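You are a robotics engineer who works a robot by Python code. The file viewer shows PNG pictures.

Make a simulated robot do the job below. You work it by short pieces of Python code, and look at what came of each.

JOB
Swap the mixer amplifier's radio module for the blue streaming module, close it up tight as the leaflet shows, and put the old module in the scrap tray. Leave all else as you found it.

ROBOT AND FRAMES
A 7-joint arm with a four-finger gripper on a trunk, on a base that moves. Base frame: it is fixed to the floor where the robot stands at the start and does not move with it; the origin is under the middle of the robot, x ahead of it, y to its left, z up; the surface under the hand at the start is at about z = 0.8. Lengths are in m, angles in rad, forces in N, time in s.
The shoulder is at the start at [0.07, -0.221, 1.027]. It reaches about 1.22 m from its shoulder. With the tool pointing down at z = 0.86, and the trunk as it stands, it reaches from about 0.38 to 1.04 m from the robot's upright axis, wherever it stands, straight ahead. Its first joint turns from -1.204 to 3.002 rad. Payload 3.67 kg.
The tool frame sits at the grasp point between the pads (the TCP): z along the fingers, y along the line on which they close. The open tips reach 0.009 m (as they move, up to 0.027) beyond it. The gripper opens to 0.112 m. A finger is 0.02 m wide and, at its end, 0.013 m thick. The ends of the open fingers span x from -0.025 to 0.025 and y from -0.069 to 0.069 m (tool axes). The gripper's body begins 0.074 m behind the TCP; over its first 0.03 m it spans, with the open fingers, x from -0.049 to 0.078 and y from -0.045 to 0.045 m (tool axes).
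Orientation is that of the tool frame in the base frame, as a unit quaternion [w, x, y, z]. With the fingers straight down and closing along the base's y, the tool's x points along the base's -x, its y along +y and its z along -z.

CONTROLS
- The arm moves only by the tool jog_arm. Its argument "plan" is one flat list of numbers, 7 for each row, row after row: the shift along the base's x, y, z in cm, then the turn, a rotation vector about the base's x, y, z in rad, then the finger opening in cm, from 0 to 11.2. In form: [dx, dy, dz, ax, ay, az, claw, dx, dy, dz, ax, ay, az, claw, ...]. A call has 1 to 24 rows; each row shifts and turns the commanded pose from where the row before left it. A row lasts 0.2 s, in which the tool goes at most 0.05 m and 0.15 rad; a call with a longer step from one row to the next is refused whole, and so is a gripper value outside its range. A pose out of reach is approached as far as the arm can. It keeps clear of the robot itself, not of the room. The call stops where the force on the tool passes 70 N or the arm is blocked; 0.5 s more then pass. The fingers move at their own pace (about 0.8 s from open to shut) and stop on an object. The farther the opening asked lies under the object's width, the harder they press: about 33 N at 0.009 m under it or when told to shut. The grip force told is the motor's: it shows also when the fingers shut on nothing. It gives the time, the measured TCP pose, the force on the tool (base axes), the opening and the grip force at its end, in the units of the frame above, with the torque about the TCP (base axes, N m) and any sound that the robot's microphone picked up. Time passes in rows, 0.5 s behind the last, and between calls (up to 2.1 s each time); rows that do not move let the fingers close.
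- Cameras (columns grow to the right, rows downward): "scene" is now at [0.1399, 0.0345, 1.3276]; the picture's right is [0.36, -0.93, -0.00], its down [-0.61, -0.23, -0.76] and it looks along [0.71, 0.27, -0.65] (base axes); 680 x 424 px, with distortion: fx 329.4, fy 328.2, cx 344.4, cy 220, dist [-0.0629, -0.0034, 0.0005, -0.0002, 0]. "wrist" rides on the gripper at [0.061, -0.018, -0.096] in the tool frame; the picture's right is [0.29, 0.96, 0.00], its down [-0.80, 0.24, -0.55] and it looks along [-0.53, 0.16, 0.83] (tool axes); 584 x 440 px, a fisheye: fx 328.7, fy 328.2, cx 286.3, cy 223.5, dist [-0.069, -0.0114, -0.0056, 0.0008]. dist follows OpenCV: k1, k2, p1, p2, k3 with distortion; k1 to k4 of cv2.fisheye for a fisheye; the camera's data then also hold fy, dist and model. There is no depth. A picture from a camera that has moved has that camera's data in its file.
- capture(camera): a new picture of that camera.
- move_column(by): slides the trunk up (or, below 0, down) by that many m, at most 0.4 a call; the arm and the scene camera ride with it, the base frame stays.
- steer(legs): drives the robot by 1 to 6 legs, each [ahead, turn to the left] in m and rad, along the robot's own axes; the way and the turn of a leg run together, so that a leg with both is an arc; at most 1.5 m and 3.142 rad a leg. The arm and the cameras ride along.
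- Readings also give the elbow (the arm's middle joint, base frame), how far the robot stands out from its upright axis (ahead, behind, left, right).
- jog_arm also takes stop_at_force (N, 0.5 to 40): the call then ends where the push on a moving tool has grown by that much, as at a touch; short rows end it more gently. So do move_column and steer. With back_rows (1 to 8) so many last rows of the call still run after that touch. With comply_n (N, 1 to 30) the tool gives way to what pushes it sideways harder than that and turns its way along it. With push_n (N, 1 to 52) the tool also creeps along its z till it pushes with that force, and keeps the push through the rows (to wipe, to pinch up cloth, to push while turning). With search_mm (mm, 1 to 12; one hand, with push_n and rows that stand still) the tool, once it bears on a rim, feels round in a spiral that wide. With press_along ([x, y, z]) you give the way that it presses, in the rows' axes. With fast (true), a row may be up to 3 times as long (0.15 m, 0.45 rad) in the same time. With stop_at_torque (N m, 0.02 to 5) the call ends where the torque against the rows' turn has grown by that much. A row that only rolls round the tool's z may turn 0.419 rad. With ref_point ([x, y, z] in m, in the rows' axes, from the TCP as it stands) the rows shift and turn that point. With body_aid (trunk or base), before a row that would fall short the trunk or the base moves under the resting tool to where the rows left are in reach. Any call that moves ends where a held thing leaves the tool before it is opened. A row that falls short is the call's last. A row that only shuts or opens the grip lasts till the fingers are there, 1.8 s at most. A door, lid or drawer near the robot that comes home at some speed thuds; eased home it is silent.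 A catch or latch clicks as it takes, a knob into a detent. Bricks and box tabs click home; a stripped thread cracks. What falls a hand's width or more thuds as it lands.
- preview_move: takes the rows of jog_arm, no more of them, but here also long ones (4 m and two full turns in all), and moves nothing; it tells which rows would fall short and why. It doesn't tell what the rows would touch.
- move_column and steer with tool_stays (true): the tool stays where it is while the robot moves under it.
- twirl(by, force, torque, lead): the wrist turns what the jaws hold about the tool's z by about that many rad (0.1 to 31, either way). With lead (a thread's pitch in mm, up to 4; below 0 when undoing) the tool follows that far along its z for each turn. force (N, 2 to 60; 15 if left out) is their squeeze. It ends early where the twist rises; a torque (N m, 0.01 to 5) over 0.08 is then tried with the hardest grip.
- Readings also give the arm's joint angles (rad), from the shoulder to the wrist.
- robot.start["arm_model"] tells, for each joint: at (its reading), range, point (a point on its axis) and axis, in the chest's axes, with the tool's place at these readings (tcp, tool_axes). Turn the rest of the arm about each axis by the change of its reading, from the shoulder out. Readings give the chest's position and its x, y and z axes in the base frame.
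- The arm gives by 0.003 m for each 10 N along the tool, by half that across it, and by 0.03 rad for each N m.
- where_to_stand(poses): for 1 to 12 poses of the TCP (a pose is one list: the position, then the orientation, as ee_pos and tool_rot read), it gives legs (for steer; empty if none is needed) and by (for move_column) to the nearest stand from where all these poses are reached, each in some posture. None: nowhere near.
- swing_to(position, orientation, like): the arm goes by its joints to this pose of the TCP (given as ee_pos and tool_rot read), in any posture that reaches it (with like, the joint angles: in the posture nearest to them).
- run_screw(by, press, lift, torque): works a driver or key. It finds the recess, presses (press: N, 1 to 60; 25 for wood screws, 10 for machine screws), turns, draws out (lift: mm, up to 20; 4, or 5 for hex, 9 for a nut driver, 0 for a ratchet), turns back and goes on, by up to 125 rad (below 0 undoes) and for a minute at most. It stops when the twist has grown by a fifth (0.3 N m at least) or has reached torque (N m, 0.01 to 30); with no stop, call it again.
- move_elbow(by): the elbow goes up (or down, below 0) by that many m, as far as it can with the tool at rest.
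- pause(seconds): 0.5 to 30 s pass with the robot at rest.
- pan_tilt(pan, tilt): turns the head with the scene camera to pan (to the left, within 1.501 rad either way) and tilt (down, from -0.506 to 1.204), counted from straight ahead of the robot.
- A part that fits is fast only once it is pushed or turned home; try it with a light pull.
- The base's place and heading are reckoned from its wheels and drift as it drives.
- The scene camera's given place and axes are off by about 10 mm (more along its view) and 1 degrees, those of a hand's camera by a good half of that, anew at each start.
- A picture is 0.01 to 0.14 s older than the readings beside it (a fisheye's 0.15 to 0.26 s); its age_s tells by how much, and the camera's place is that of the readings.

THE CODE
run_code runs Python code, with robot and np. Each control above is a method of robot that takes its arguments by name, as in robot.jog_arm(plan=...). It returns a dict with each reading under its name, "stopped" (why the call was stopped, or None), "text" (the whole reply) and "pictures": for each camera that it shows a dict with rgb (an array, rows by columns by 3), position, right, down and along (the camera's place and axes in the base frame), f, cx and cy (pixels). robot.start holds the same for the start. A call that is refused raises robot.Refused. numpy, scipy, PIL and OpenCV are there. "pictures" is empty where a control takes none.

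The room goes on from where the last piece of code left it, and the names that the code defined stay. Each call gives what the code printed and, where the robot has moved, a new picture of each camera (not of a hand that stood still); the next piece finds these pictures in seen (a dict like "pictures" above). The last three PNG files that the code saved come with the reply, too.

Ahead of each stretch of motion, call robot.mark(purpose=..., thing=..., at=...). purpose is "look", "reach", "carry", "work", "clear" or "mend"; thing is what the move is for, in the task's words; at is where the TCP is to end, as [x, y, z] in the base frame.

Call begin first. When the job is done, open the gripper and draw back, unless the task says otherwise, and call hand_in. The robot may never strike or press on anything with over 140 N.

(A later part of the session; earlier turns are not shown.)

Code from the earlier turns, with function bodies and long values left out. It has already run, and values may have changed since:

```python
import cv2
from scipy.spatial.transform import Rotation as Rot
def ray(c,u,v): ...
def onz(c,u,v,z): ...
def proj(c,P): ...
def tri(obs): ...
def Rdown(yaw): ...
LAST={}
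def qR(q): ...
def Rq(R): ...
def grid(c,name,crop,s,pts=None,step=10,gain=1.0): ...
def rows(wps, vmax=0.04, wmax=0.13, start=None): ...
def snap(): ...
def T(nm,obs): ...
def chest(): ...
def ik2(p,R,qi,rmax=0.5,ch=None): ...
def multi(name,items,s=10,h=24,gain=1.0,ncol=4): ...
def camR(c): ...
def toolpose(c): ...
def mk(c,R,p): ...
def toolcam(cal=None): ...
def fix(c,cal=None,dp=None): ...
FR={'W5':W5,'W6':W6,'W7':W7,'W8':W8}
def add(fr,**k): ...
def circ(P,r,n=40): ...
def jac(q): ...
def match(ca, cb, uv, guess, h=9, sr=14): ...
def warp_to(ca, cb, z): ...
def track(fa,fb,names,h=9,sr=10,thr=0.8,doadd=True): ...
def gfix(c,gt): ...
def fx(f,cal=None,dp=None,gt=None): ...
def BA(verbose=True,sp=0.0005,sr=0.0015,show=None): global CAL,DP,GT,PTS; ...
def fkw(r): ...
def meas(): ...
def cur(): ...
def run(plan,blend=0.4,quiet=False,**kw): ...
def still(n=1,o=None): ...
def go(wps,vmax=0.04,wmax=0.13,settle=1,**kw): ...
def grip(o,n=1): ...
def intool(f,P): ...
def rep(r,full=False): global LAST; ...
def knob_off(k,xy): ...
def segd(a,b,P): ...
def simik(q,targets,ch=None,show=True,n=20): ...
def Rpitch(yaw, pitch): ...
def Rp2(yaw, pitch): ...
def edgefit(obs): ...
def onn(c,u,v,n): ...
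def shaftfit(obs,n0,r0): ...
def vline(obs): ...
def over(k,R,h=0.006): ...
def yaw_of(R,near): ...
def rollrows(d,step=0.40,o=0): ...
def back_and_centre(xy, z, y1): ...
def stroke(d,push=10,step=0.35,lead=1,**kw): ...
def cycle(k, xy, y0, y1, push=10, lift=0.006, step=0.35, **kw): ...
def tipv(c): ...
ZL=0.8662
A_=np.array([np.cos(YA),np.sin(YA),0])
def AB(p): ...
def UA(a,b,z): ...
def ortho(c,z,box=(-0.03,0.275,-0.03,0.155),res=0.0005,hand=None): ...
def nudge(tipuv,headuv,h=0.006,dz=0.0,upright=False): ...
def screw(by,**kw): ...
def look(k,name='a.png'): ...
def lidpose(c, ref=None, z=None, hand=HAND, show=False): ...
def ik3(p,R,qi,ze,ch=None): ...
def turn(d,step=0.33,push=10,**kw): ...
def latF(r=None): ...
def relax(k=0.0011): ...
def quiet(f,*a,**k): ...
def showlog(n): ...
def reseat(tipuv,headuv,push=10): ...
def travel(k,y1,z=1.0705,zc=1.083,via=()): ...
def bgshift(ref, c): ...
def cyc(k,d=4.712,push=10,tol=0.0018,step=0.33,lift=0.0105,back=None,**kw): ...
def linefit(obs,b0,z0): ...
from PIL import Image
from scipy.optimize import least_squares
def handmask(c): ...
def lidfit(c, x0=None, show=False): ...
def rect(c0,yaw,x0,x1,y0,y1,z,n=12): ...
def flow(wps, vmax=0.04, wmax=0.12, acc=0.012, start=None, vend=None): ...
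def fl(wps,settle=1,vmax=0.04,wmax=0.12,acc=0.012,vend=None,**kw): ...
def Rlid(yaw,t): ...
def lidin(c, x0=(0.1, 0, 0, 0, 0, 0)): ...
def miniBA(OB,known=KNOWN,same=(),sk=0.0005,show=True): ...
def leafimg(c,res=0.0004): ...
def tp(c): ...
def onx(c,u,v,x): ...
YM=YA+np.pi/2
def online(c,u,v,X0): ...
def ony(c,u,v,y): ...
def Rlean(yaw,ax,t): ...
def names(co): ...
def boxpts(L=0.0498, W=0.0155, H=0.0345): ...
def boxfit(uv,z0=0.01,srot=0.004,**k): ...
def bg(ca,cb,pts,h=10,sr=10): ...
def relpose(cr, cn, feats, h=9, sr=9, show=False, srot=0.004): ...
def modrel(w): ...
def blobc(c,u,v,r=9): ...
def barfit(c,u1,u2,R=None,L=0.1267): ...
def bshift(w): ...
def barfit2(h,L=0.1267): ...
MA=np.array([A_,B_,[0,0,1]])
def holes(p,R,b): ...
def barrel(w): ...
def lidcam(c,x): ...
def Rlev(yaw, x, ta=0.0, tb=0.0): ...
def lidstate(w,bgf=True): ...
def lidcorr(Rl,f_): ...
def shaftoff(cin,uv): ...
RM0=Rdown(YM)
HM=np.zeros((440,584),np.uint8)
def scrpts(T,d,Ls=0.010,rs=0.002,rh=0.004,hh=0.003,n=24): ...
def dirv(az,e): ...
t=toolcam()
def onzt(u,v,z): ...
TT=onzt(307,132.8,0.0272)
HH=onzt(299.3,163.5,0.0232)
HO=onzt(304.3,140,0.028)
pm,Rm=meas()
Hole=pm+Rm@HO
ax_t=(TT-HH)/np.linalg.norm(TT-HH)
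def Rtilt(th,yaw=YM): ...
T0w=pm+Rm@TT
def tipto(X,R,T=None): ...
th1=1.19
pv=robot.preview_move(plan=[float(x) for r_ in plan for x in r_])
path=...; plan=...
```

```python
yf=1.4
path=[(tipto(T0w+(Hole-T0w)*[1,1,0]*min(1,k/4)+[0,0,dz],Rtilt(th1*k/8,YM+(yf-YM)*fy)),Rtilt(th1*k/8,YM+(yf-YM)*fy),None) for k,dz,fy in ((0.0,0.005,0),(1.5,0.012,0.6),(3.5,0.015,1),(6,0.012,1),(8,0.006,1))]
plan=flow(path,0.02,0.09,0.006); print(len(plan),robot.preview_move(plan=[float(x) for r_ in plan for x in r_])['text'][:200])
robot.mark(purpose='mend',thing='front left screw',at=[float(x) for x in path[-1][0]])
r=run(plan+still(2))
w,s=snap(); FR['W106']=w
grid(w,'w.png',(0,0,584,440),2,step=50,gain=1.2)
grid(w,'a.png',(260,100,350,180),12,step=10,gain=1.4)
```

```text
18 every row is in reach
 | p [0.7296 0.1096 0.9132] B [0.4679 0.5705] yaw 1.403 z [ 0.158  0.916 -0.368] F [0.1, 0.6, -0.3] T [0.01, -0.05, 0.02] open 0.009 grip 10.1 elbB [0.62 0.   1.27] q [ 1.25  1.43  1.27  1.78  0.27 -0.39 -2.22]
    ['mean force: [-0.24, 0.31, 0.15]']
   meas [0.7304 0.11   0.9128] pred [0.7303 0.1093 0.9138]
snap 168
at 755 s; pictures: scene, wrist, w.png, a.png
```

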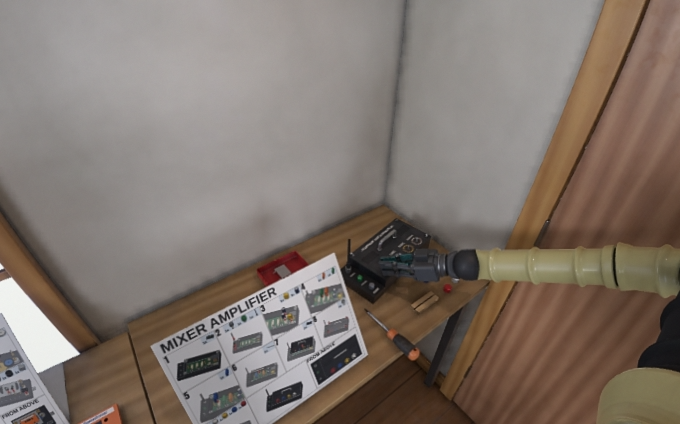

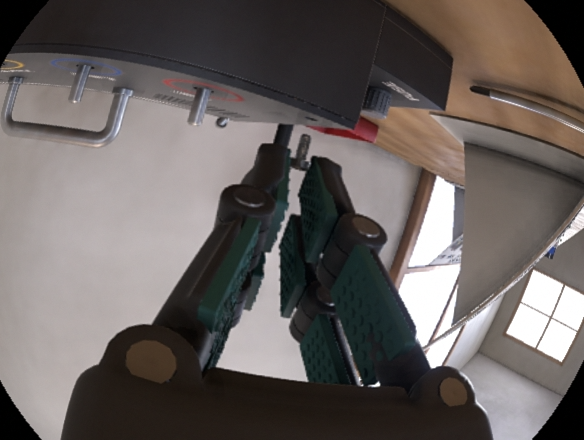

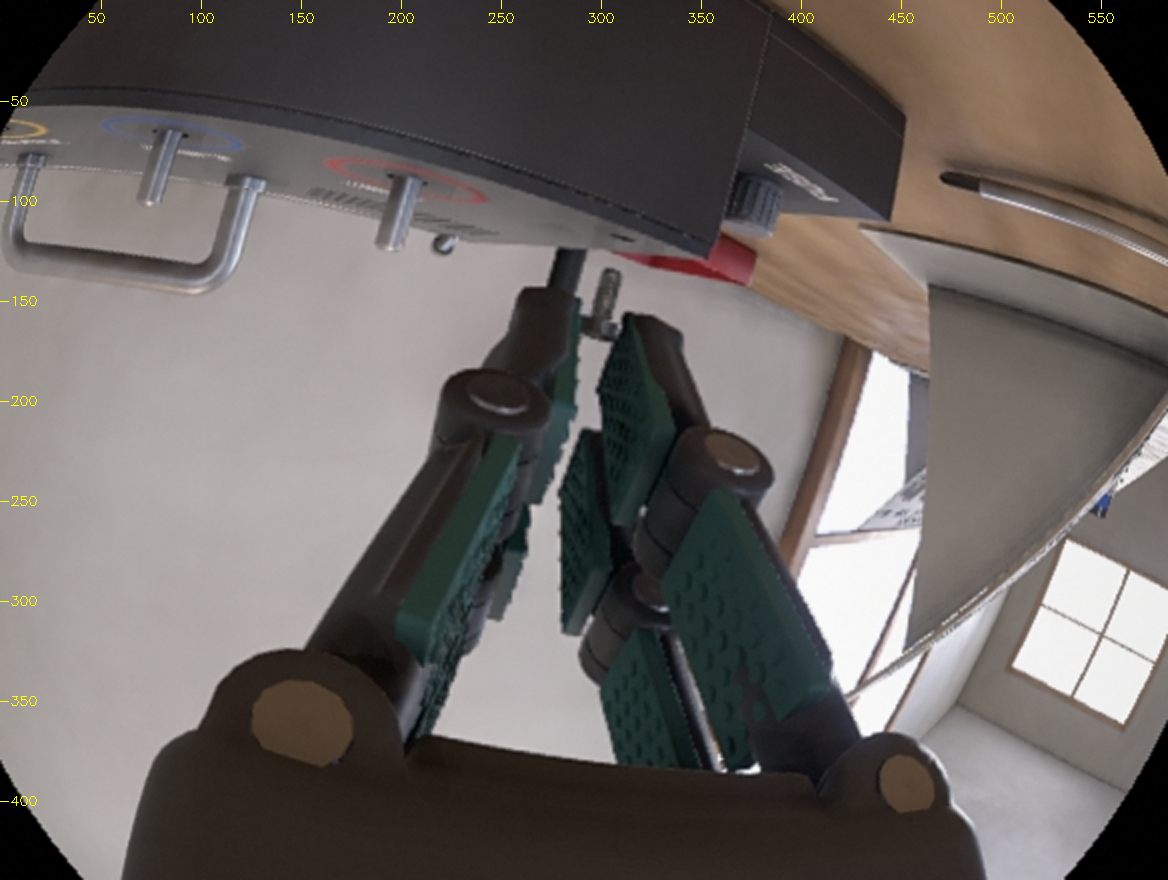

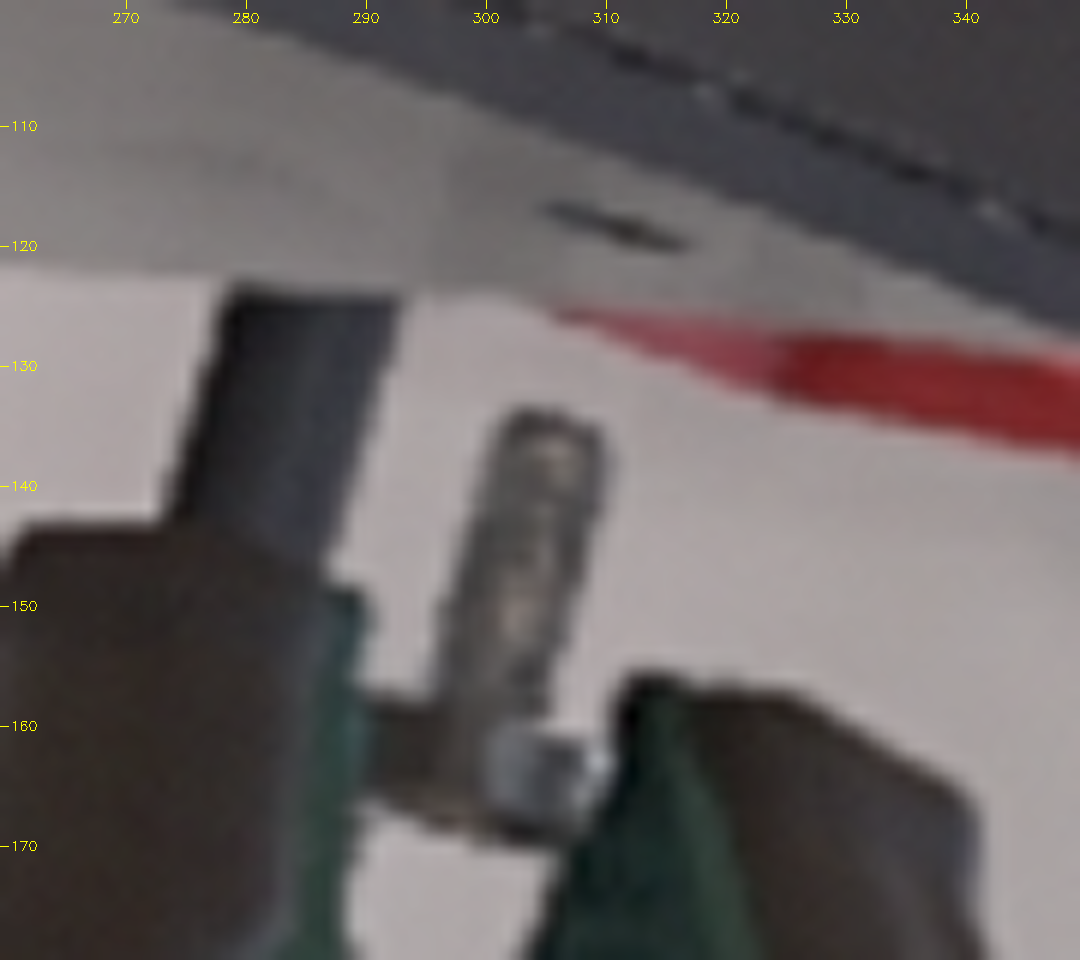

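```python
from scipy.spatial import cKDTree
from scipy.ndimage import map_coordinates
RC=[(0.0446,0.0124),(0.0963,0.0124),(0.1482,0.0124)]
def ringobs(c,k,rad=0.016,n=36,sr=4):
    # ridge points of a printed ring, found along the normals of its projection
    im=c['rgb'].astype(float); ch=[im[...,0]-im[...,1],im[...,2]-im[...,0],im[...,0]-im[...,2]][k]
    P=circ(UA(*RC[k],ZL),rad,n); uv=proj(c,P); tg=np.roll(uv,-1,0)-np.roll(uv,1,0); nr=np.c_[-tg[:,1],tg[:,0]]; nr/=np.linalg.norm(nr,axis=1)[:,None]; out=[]
    s_=np.arange(-sr,sr+.01,0.25)
    for X,u,nn in zip(P,uv,nr):
        q=u+s_[:,None]*nn
        if q.min()<1 or q[:,0].max()>582 or HM[int(u[1]),int(u[0])]: continue
        v=map_coordinates(ch,[q[:,1],q[:,0]],order=1); v=v-v.min()
        if v.max()<10: continue
        wt=np.maximum(v-0.5*v.max(),0); out.append((X,u+nn*(wt@s_)/wt.sum(),nn))
    return out
def campose(c,pts=(),rings=(0,1),sr=4,its=3,sp=0.0015,srot=0.004):
    c0=c
    for it in range(its):
        ob=[o for k in rings for o in ringobs(c,k,sr=sr)]
        X=np.array([o[0] for o in ob]); uv=np.array([o[1] for o in ob]); nn=np.array([o[2] for o in ob])
        cam=lambda x: mk(c0,Rot.from_rotvec(x[:3]).as_matrix()@camR(c0),c0['position']+x[3:])
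        def f(x):
            cc=cam(x); r=[((proj(cc,X)-uv)*nn).sum(1)/0.6,x[:3]/srot,x[3:]/sp]
            for Xp,u,v in pts: r.append((proj(cc,Xp)[0]-[u,v])/0.5)
            return np.concatenate(r)
        s_=least_squares(f,np.zeros(6),x_scale=0.001,loss='soft_l1'); c=cam(s_.x)
    print('campose',len(ob),(np.r_[MA@s_.x[:3],MA@s_.x[3:]]*1000).round(1),'rms %.2f'%(np.sqrt(np.mean(s_.fun[:len(ob)]**2))*.6),(s_.fun[len(ob)+6:]*.5).round(1)); return c
c103=campose(fix(FR['W103']),rings=(0,1,2),sr=7); c105=campose(fix(FR['W105']),rings=(0,1,2),sr=7)
sr_,e=tri([(c103,200.3,126),(c105,188.8,150.5),(fix(w),194.5,122)]); print(AB(sr_).round(4),e)
print('hole',AB(onz(c105,304.3,140,ZL)).round(4),AB(onz(c103,296,119,ZL)).round(4), 'TCP',AB(tp(c105)[0]).round(4))
grid(w,'a.png',(40,45,160,115),9,step=10,gain=1.3)
grid(w,'b.png',(150,60,270,135),9,step=10,gain=1.3)
grid(w,'c.png',(280,85,380,140),11,step=10,gain=1.6)
```

```text
campose 108 [10.4  6.3  3.7 -0.8 -3.3  1.4] rms 0.42 []
campose 108 [16.2  7.5  3.1  0.3 -3.9  1.2] rms 0.45 []
[0.0449 0.0117 0.8793] [array([-1. ,  0.6]), array([-0.7, -0.6]), array([ 2., -0.])]
hole [ 0.0004 -0.0001  0.8662] [ 0.0002 -0.0002  0.8662] TCP [0.0006 0.0279 0.8967]
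at 755 s; pictures: a.png, b.png, c.png
```

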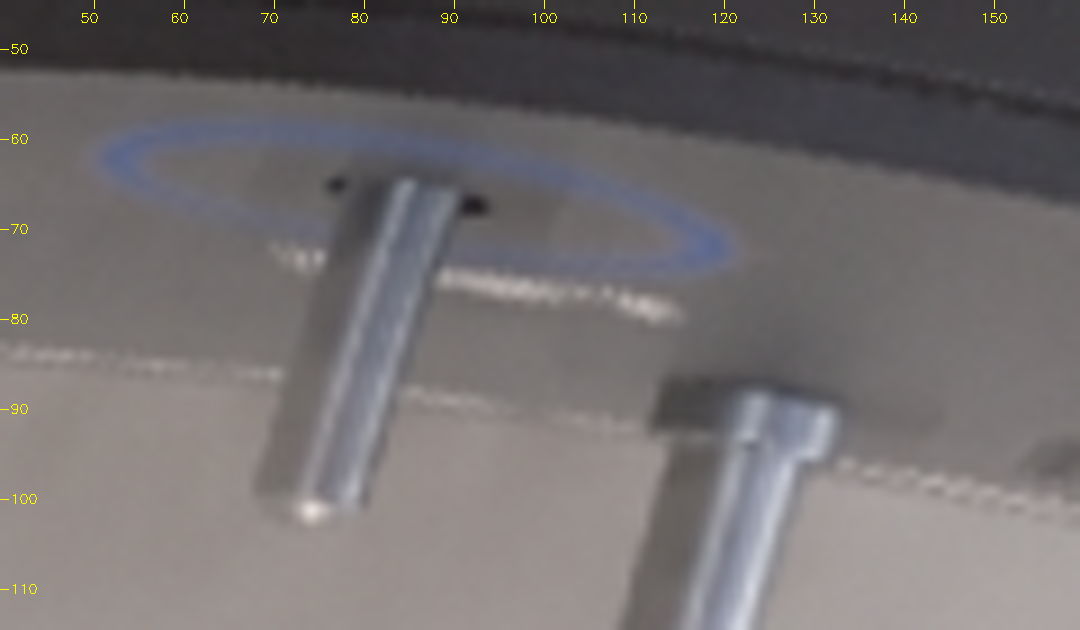

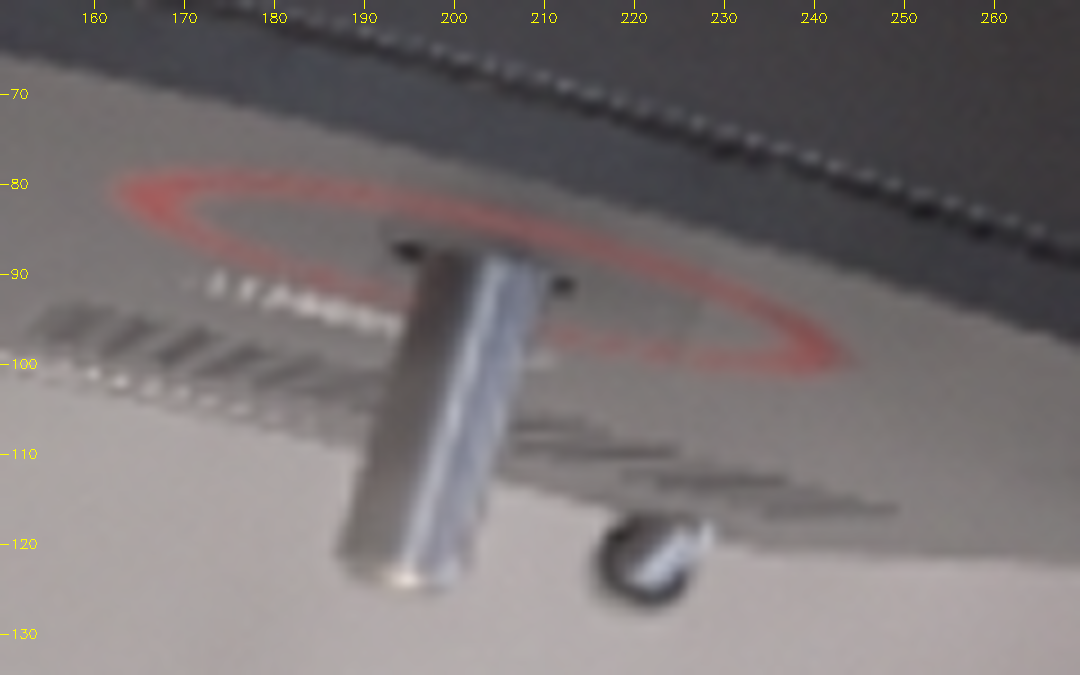

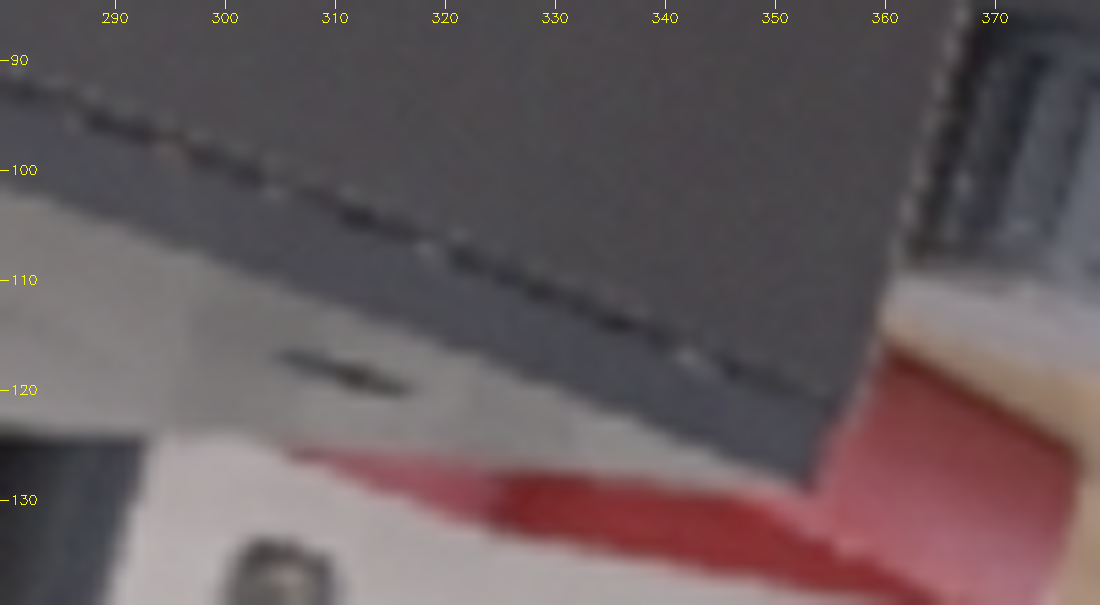

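```python
ringobs.__defaults__=(0.0157,36,4)
c103=campose(fix(FR['W103']),rings=(0,1,2),sr=7); c105=campose(fix(FR['W105']),rings=(0,1,2),sr=7)
print('hole',AB(onz(c105,304.3,140,ZL)).round(4),AB(onz(c103,296,119,ZL)).round(4), 'TCP',AB(tp(c105)[0]).round(4))
pv5,Rv5=tp(c105); TTw=onz(c105,305.8,133.8,ZL+0.0004); TT2=Rv5.T@(TTw-pv5); print('tip',AB(TTw).round(4),TT2*1000)
def pnp(c,pts,sp=0.002,srot=0.004):
    cam=lambda x: mk(c,Rot.from_rotvec(x[:3]).as_matrix()@camR(c),c['position']+x[3:])
    s_=least_squares(lambda x: np.r_[((proj(cam(x),[p[0] for p in pts])-[p[1:] for p in pts])/0.5).ravel(),x[:3]/srot,x[3:]/sp],np.zeros(6),x_scale=0.001)
    print('pnp',(np.r_[MA@s_.x[:3],MA@s_.x[3:]]*1000).round(1),(s_.fun[:-6]*.5).round(1)); return cam(s_.x)
HF=UA(0.0002,-0.0001,ZL)
pts=[(HF,310.8,118.4),(UA(*RC[0],ZL),203.7,89.2),(UA(*RC[1],ZL),84.5,66.2)]
c6=pnp(fix(w),pts); c6b=campose(c6,pts,rings=(0,1),sr=2.5)
for cc in (fix(w),c6,c6b):
    p_,R_=tp(cc); print('tip-hole',(MA@(p_+R_@TT2-HF)*1000).round(2),' in tool',(R_.T@(HF-p_)*1000).round(1))
pm,Rm=meas(); print('kin',(MA@(pm+Rm@TT2-Hole)*1000).round(2))
grid(c6b,'a.png',(40,40,360,140),3.5 if 0 else 4,step=20,pts=proj(c6b,np.r_[circ(UA(*RC[0],ZL),0.0157),circ(UA(*RC[1],ZL),0.0157),circ(HF,0.0026,12),[UA(-0.0125,-0.012,ZL)]]))
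```

```text
campose 108 [-0.  -0.5  1.9 -1.6 -1.1  0.4] rms 0.12 []
campose 108 [ 0.9 -0.9 -0.  -0.6 -1.3  0.5] rms 0.15 []
hole [0.0009 0.0001 0.8662] [ 0.0008 -0.      0.8662] TCP [0.0008 0.0291 0.8948]
tip [ 0.0013 -0.0028  0.8666] [31.7425 -0.2842 28.3855]
pnp [ 0.1  1.8  2.3 -0.3 -4.7  0.7] [ 0.7  0.1 -1.   0.   0.4 -0.1]
campose 67 [ 1.8  0.6 -0.2 -0.  -0.6 -0.4] rms 0.43 [-0.1  0.5 -1.5  0.5  0.3  0.6]
tip-hole [1.48 4.44 6.21]  in tool [38.8  2.7 27.4]
tip-hole [ 0.9  -0.44  7.  ]  in tool [38.   0.4 31.7]
tip-hole [ 0.86 -0.98  6.83]  in tool [37.6  0.2 32. ]
kin [-0.61  2.19  6.24]
at 755 s; pictures: a.png
```

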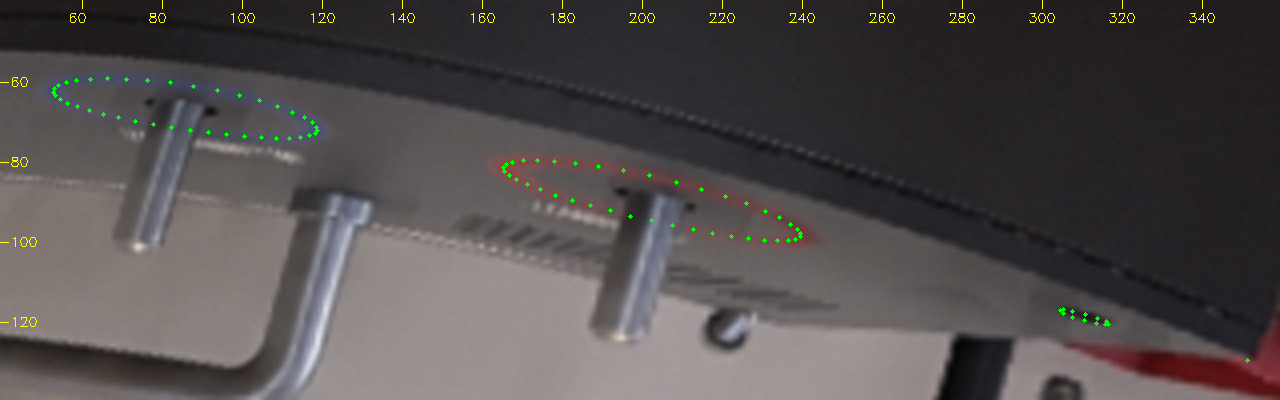

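```python
HF=UA(0.00085,0.0,ZL)
pts=[(HF,310.8,118.4),(UA(*RC[0],ZL),203.7,89.2),(UA(*RC[1],ZL),84.5,66.2)]
c6=pnp(fix(w),pts,sp=0.004); c6b=campose(c6,pts,rings=(0,1),sr=2.5,sp=0.004)
for cc in (c6,c6b):
    p_,R_=tp(cc); print('tip-hole',(MA@(p_+R_@TT2-HF)*1000).round(2),' in tool',(R_.T@(HF-p_)*1000).round(1))
# the lid's front left corner, from above and from here
for cc,uv in ((c105,(342,122.3)),(c103,(327,103.5))): print(AB(onz(cc,*uv,ZL)).round(4))
print(proj(c6b,[UA(-0.0125,-0.012,ZL),UA(-0.012,-0.012,ZL)]))
grid(c105,'a.png',(280,95,360,150),12,step=10,gain=1.8,pts=proj(c105,np.r_[circ(HF,0.0026,12),[UA(-0.0125,-0.012,ZL)]]))
grid(FR['W104'],'b.png',(280,95,360,150),12,step=10,gain=1.8)
```

```text
pnp [ 0.1  1.5  0.8 -0.4 -4.1  0.6] [ 0.3  0.  -0.5  0.2  0.2 -0.2]
campose 67 [ 2.6  0.8 -1.1 -0.2 -0.9 -0.5] rms 0.45 [-0.8  0.2 -1.1  0.6  0.3  0.6]
tip-hole [0.29 0.24 6.88]  in tool [38.2  0.1 30.8]
tip-hole [ 0.24 -0.51  6.75]  in tool [37.8 -0.2 31.4]
[-0.0113 -0.0123  0.8662]
[-0.0113 -0.0125  0.8662]
[[352.1439 130.003 ]
 [351.2335 129.6246]]
at 755 s; pictures: a.png, b.png
```

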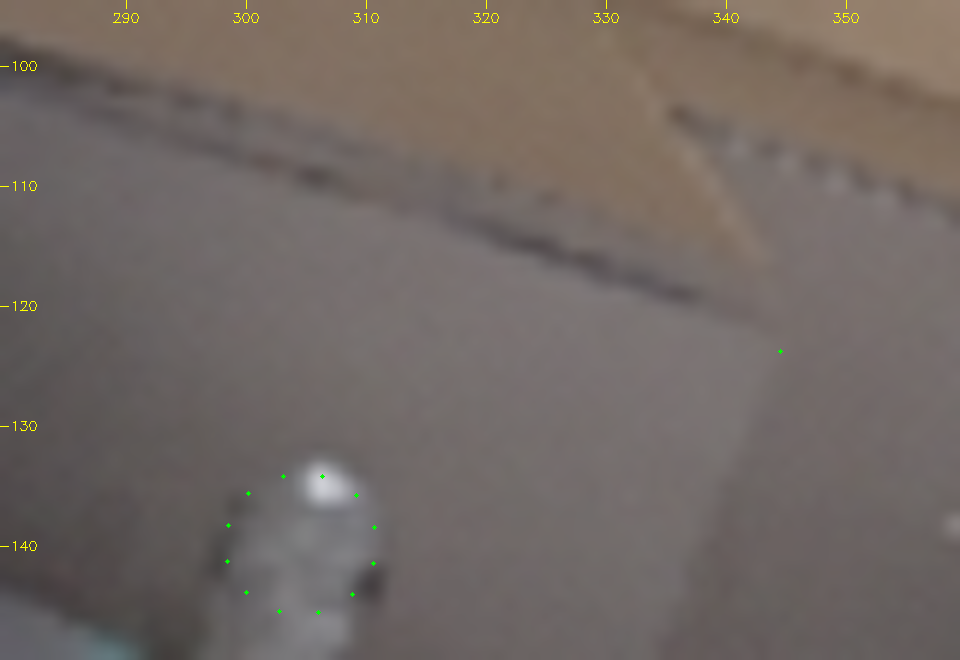

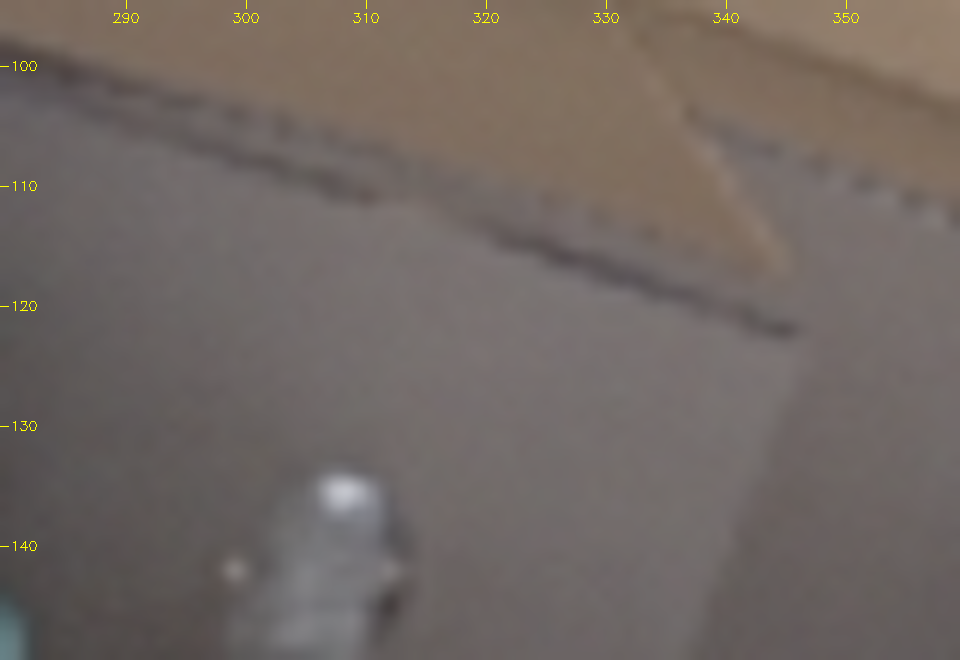

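```python
p,R=cur(); d=MA.T@np.array([-0.0002,-0.0003,0])
r=go([(p+d+[0,0,-0.005],R,None,0.0025),(p+d+[0,0,-0.0112],R,None,0.001)],settle=1,stop_at_force=2.0)
w,s=snap(); FR['W107']=w
print('sank',(pm[2]-meas()[0][2])*1000)
Image.fromarray(np.hstack([cv2.resize((255*(c['rgb'][105:180,275:345]/255.)**(1/1.4)).astype(np.uint8),None,fx=8,fy=8,interpolation=cv2.INTER_CUBIC) for c in (FR['W106'],w)])).save('a.png')
```

```text
STOP stopped in row 11: the force on the tool changed by as much as was asked; the commanded pose now lies on the row's line, as far along as the tool got | p [0.729  0.1088 0.9037] B [0.468  0.5695] yaw 1.403 z [ 0.158  0.916 -0.368] F [0.5, 0.0, -0.7] T [0.01, 0.01, 0.01] open 0.009 grip 10.2 elbB [0.62 0.01 1.27] q [ 1.23  1.42  1.27  1.77  0.3  -0.39 -2.26]
   meas [0.7297 0.1083 0.9038] pred [0.73   0.1095 0.9022]
snap 169
sank 9.010188779957517
at 758 s; pictures: scene, wrist, a.png
```

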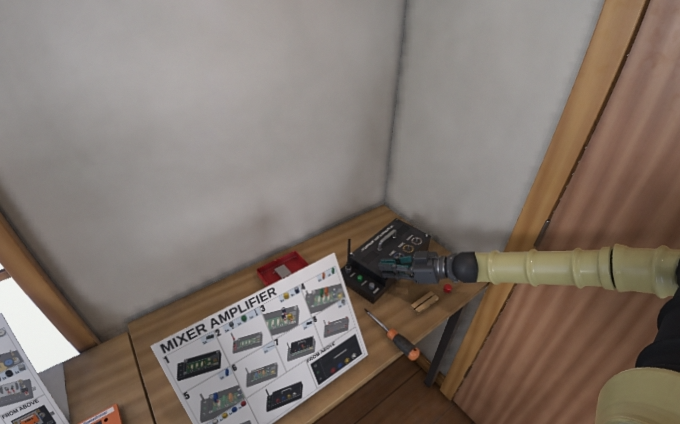

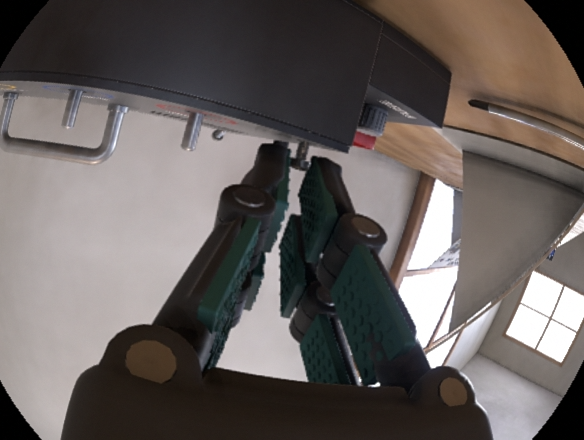

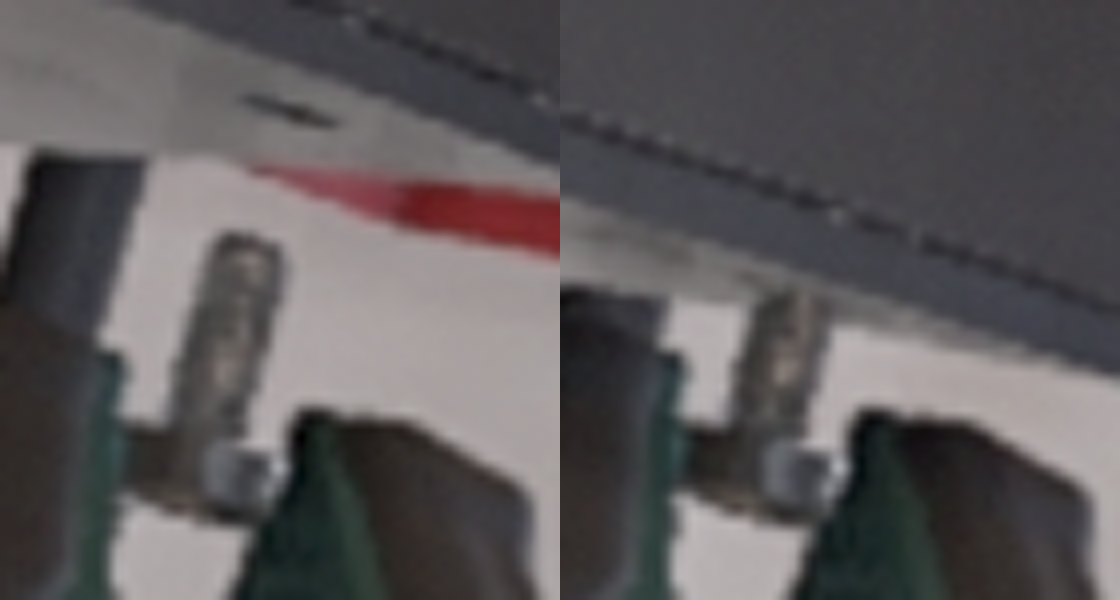

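```python
p,R=cur()
r=go([(p+[0,0,-0.0024],R,None,0.0008)],settle=2,stop_at_force=4.0)
w,s=snap(); FR['W108']=w
print('sank',(pm[2]-meas()[0][2])*1000)
Image.fromarray(np.hstack([cv2.resize((255*(c['rgb'][105:180,275:345]/255.)**(1/1.4)).astype(np.uint8),None,fx=8,fy=8,interpolation=cv2.INTER_CUBIC) for c in (FR['W107'],w)])).save('a.png')
```

```text
STOP stopped in row 3: the force on the tool changed by as much as was asked; the commanded pose now lies on the row's line, as far along as the tool got | p [0.7295 0.1087 0.9023] B [0.4684 0.5697] yaw 1.399 z [ 0.16   0.915 -0.37 ] F [-1.0, -3.1, 1.9] T [-0.03, 0.04, 0.02] open 0.009 grip 9.9 elbB [0.62 0.01 1.27] q [ 1.23  1.42  1.27  1.77  0.3  -0.4  -2.26]
   meas [0.7296 0.1084 0.9026] pred [0.7297 0.1083 0.9014]
snap 170
sank 10.18968902270634
at 759 s; pictures: scene, wrist, a.png
```

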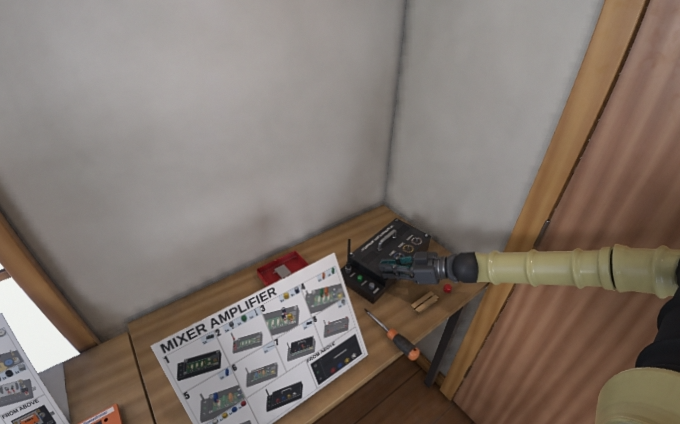

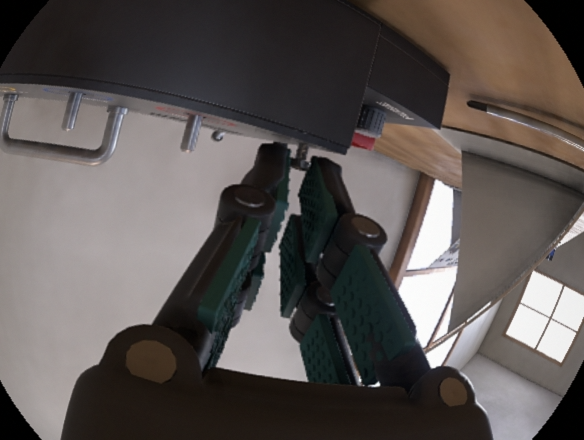

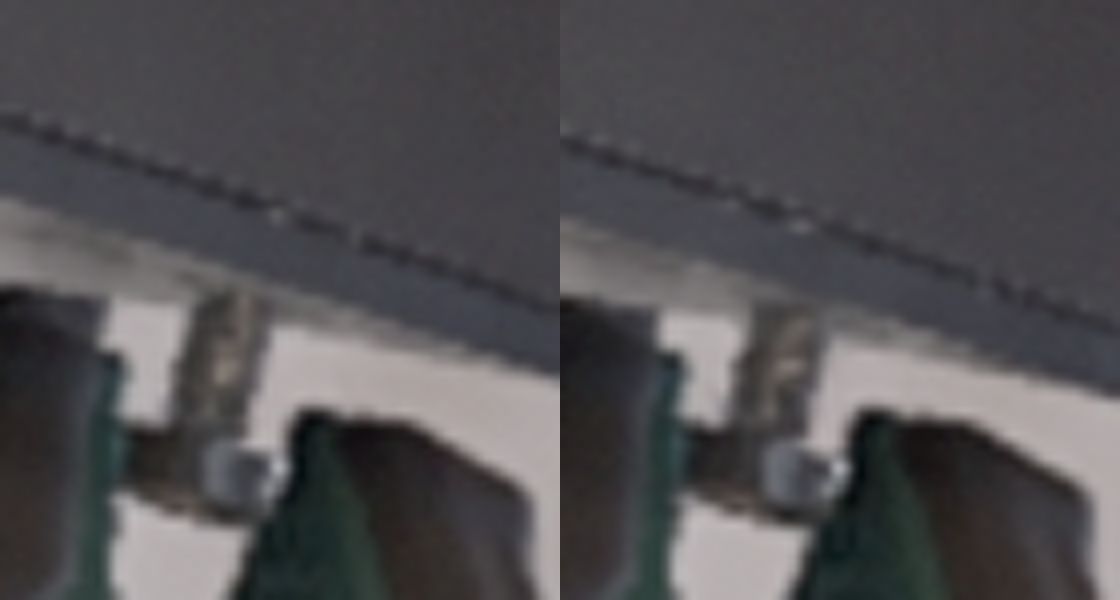

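```python
p,R=cur(); d=np.array([-0.3,-0.95,0])*0.0009
r=go([(p+d,R,None),(p+d+[0,0,-0.0016],R,None,0.0008)],settle=2,stop_at_force=5.0)
w,s=snap(); FR['W109']=w
print('sank',(pm[2]-meas()[0][2])*1000)
Image.fromarray(np.hstack([cv2.resize((255*(c['rgb'][105:180,275:345]/255.)**(1/1.4)).astype(np.uint8),None,fx=8,fy=8,interpolation=cv2.INTER_CUBIC) for c in (FR['W108'],w)])).save('a.png')
```

```text
| p [0.7293 0.1089 0.9024] B [0.4681 0.5697] yaw 1.400 z [ 0.16   0.914 -0.373] F [0.3, -0.4, -0.8] T [-0.04, -0.05, 0.01] open 0.009 grip 9.9 elbB [0.62 0.01 1.26] q [ 1.23  1.42  1.27  1.77  0.31 -0.4  -2.26]
    ['mean force: [-0.15, -0.38, -0.09]']
   meas [0.7297 0.1091 0.9017] pred [0.7293 0.1076 0.901 ]
snap 171
sank 11.087742874574147
at 760 s; pictures: scene, wrist, a.png
```

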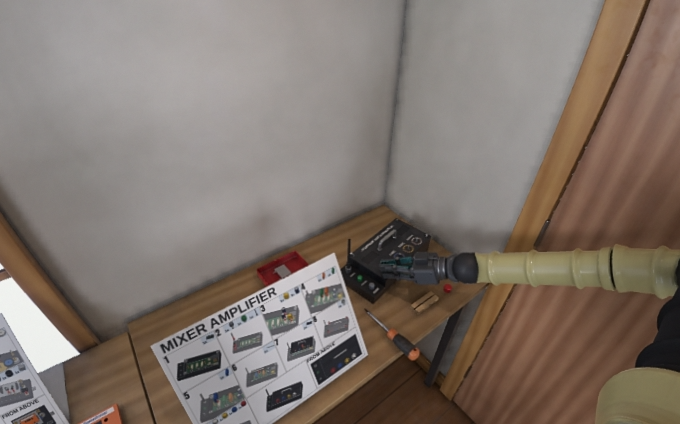

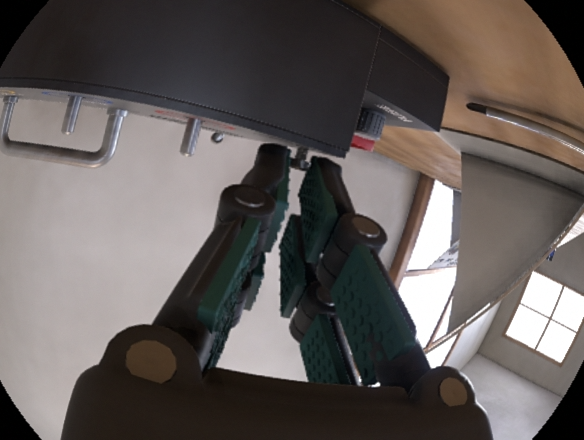

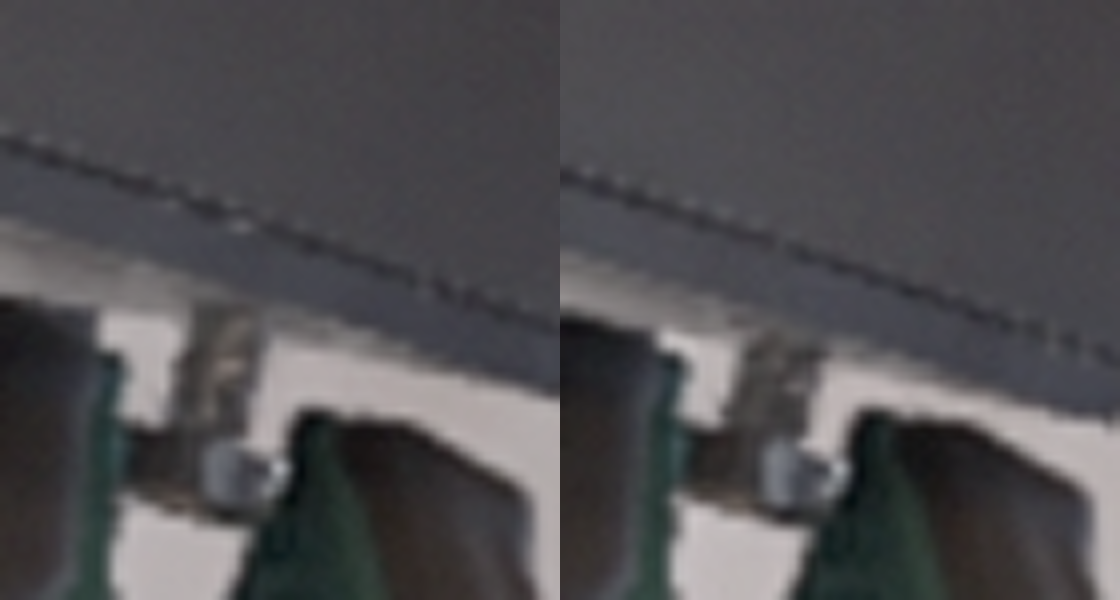

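```python
grip(1.7)
w,s=snap(); FR['W110']=w
Image.fromarray(np.hstack([cv2.resize((255*(c['rgb'][105:180,275:345]/255.)**(1/1.4)).astype(np.uint8),None,fx=8,fy=8,interpolation=cv2.INTER_CUBIC) for c in (FR['W109'],w)])).save('a.png')
BOX=[((-0.049,-0.047,-0.16),(0.04,0.047,-0.07)),((-0.028,-0.036,-0.074),(0.028,0.036,-0.015)),((-0.025,-0.022,-0.015),(0.025,0.022,0.0275)),((0.04,-0.042,-0.135),(0.092,0.002,-0.08))]
OBST={'ant':(np.array([UA(-0.043,0.111,z) for z in np.arange(0.84,0.975,0.004)]),0.005),
      'shaft':(np.array([UA(a,0.0124,z) for a in (0.0446,0.0963,0.1482) for z in (0.87,0.878)]),0.003),
      'handle':(np.array([UA(a,0.081,0.897) for a in np.arange(0.083,0.165,0.005)]),0.005),
      'FLscrew':(np.array([UA(0,0,0.87)]),0.005)}
def clear(plan,start=None):
    p,R=cur() if start is None else start; out={k:9 for k in OBST}
    for row in plan:
        for j in range(3):
            p=p+np.array(row[:3])/300; R=Rot.from_rotvec(np.array(row[3:6])/3).as_matrix()@R
            for k,(X,rad) in OBST.items():
                Q=(X-p)@R
                for lo,hi in BOX: out[k]=min(out[k],np.linalg.norm(np.maximum(0,np.maximum(np.array(lo)-Q,Q-np.array(hi))),axis=1).min()-rad)
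    return {k:round(float(v),3) for k,v in out.items()}
AL=-0.21; RBL=Rtilt(AL); HB=UA(0.0,0.1338,ZL+0.005)+MA.T@np.array([0.0008,0.0015,0])
PB=HB-RBL@np.array([0.0205,0.0005,0.0238]); print(AB(PB))
p,R=cur(); Hp=p+R@HH
def headto(X,R): return X-R@HH
path=[(p+[0,0,0.016],R,1.7),(headto(UA(0.012,0.02,0.915),Rtilt(0.85,1.45)),Rtilt(0.85,1.45),1.7),(headto(UA(0.028,0.06,0.925),Rtilt(0.4,1.4)),Rtilt(0.4,1.4),1.7),(headto(UA(0.022,0.115,0.92),Rtilt(-0.05,1.15)),Rtilt(-0.05,1.15),1.7),(PB+[0,0,0.024],RBL,1.7)]
simik(LAST['joint angles'],path)
plan=flow(path,0.03,0.12,0.008); print(len(plan),clear(plan),robot.preview_move(plan=[float(x) for r_ in plan for x in r_])['text'][:200])
```

```text
| p [0.7282 0.1083 0.9019] B [0.4677 0.5686] yaw 1.404 z [ 0.158  0.915 -0.371] F [0.0, 0.2, 0.1] T [-0.01, 0.02, 0.01] open 0.0165 grip 0.3 elbB [0.62 0.01 1.26] q [ 1.23  1.42  1.27  1.77  0.31 -0.4  -2.27]
    ['mean force: [-0.01, 0.12, -0.11]']
   meas [0.7283 0.108  0.9012] pred [0.7295 0.1082 0.9013]
snap 172
[0.0013 0.1603 0.8902]
[ 1.26  1.44  1.26  1.79  0.27 -0.39 -2.21] elb [0.62 0.   1.27] maxr 0.62 fore 0.327 hand 0.192 lim 0.72 j6 0.39
[ 1.9   1.34  0.73  1.8  -0.7  -0.37 -1.15] elb [0.62 0.05 1.33] maxr 0.62 fore 0.316 hand 0.192 lim 0.71 j6 0.33
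[ 2.16  0.92  0.36  1.71 -0.94 -0.49 -0.59] elb [0.56 0.21 1.47] maxr 0.62 fore 0.259 hand 0.201 lim 0.71 j6 0.38
[ 2.04  0.53  0.3   1.43 -0.79 -0.82 -0.26] elb [0.44 0.37 1.49] maxr 0.56 fore 0.234 hand 0.208 lim 0.81 j6 0.49
[ 1.94  0.42  0.32  1.28 -0.7  -0.98 -0.16] elb [0.4  0.43 1.45] maxr 0.44 fore 0.227 hand 0.217 lim 0.82 j6 0.82
16 {'ant': 0.017, 'shaft': 0.02, 'handle': 0.033, 'FLscrew': -0.004} every row is in reach
at 761 s; pictures: scene, wrist, a.png
```

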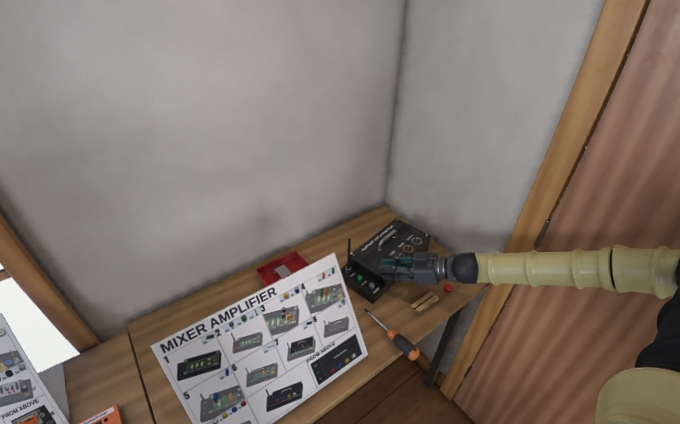

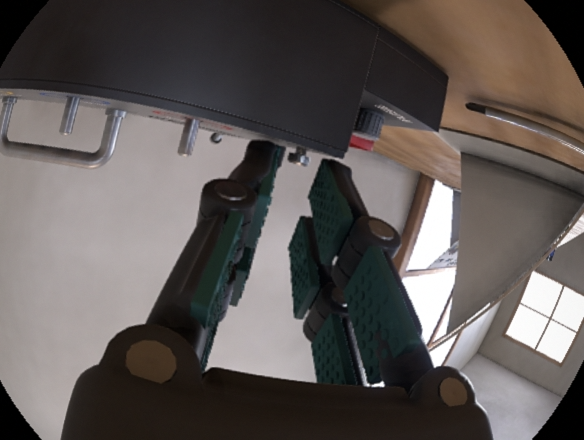

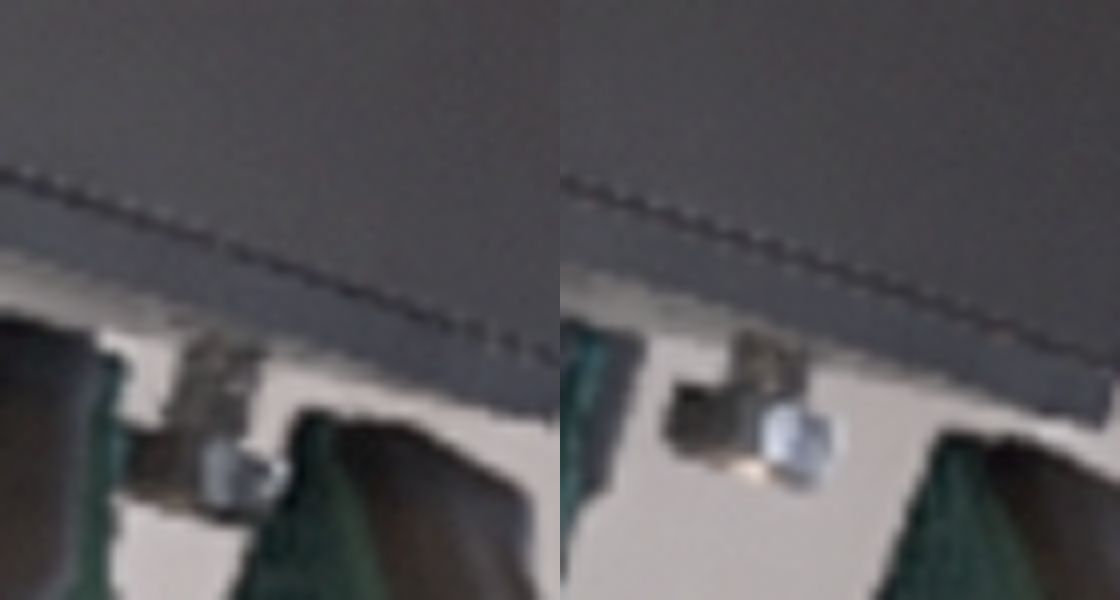

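```python
robot.mark(purpose='mend',thing='back left screw',at=[float(x) for x in PB])
r=run(plan+still(2))
w,s=snap(); FR['W111']=w
grid(w,'w.png',(0,0,584,440),2,step=50,gain=1.2)
grid(w,'a.png',(260,95,350,175),12,step=10,gain=1.4)
grid(s,'s.png',(320,180,440,300),8,step=20,gain=1.5)
```

```text
| p [0.8155 0.2585 0.9163] B [0.4318 0.7385] yaw 1.025 z [-0.106 -0.176 -0.979] F [-0.4, -0.6, -0.2] T [-0.02, -0.02, 0.03] open 0.0165 grip 0.0 elbB [0.43 0.41 1.43] q [ 1.9   0.5   0.48  1.28 -0.88 -1.06 -0.08]
    ['mean force: [-0.14, 0.46, -0.05]']
   meas [0.8153 0.2585 0.9158] pred [0.8155 0.2578 0.9142]
snap 173
at 765 s; pictures: scene, wrist, w.png, a.png, s.png
```

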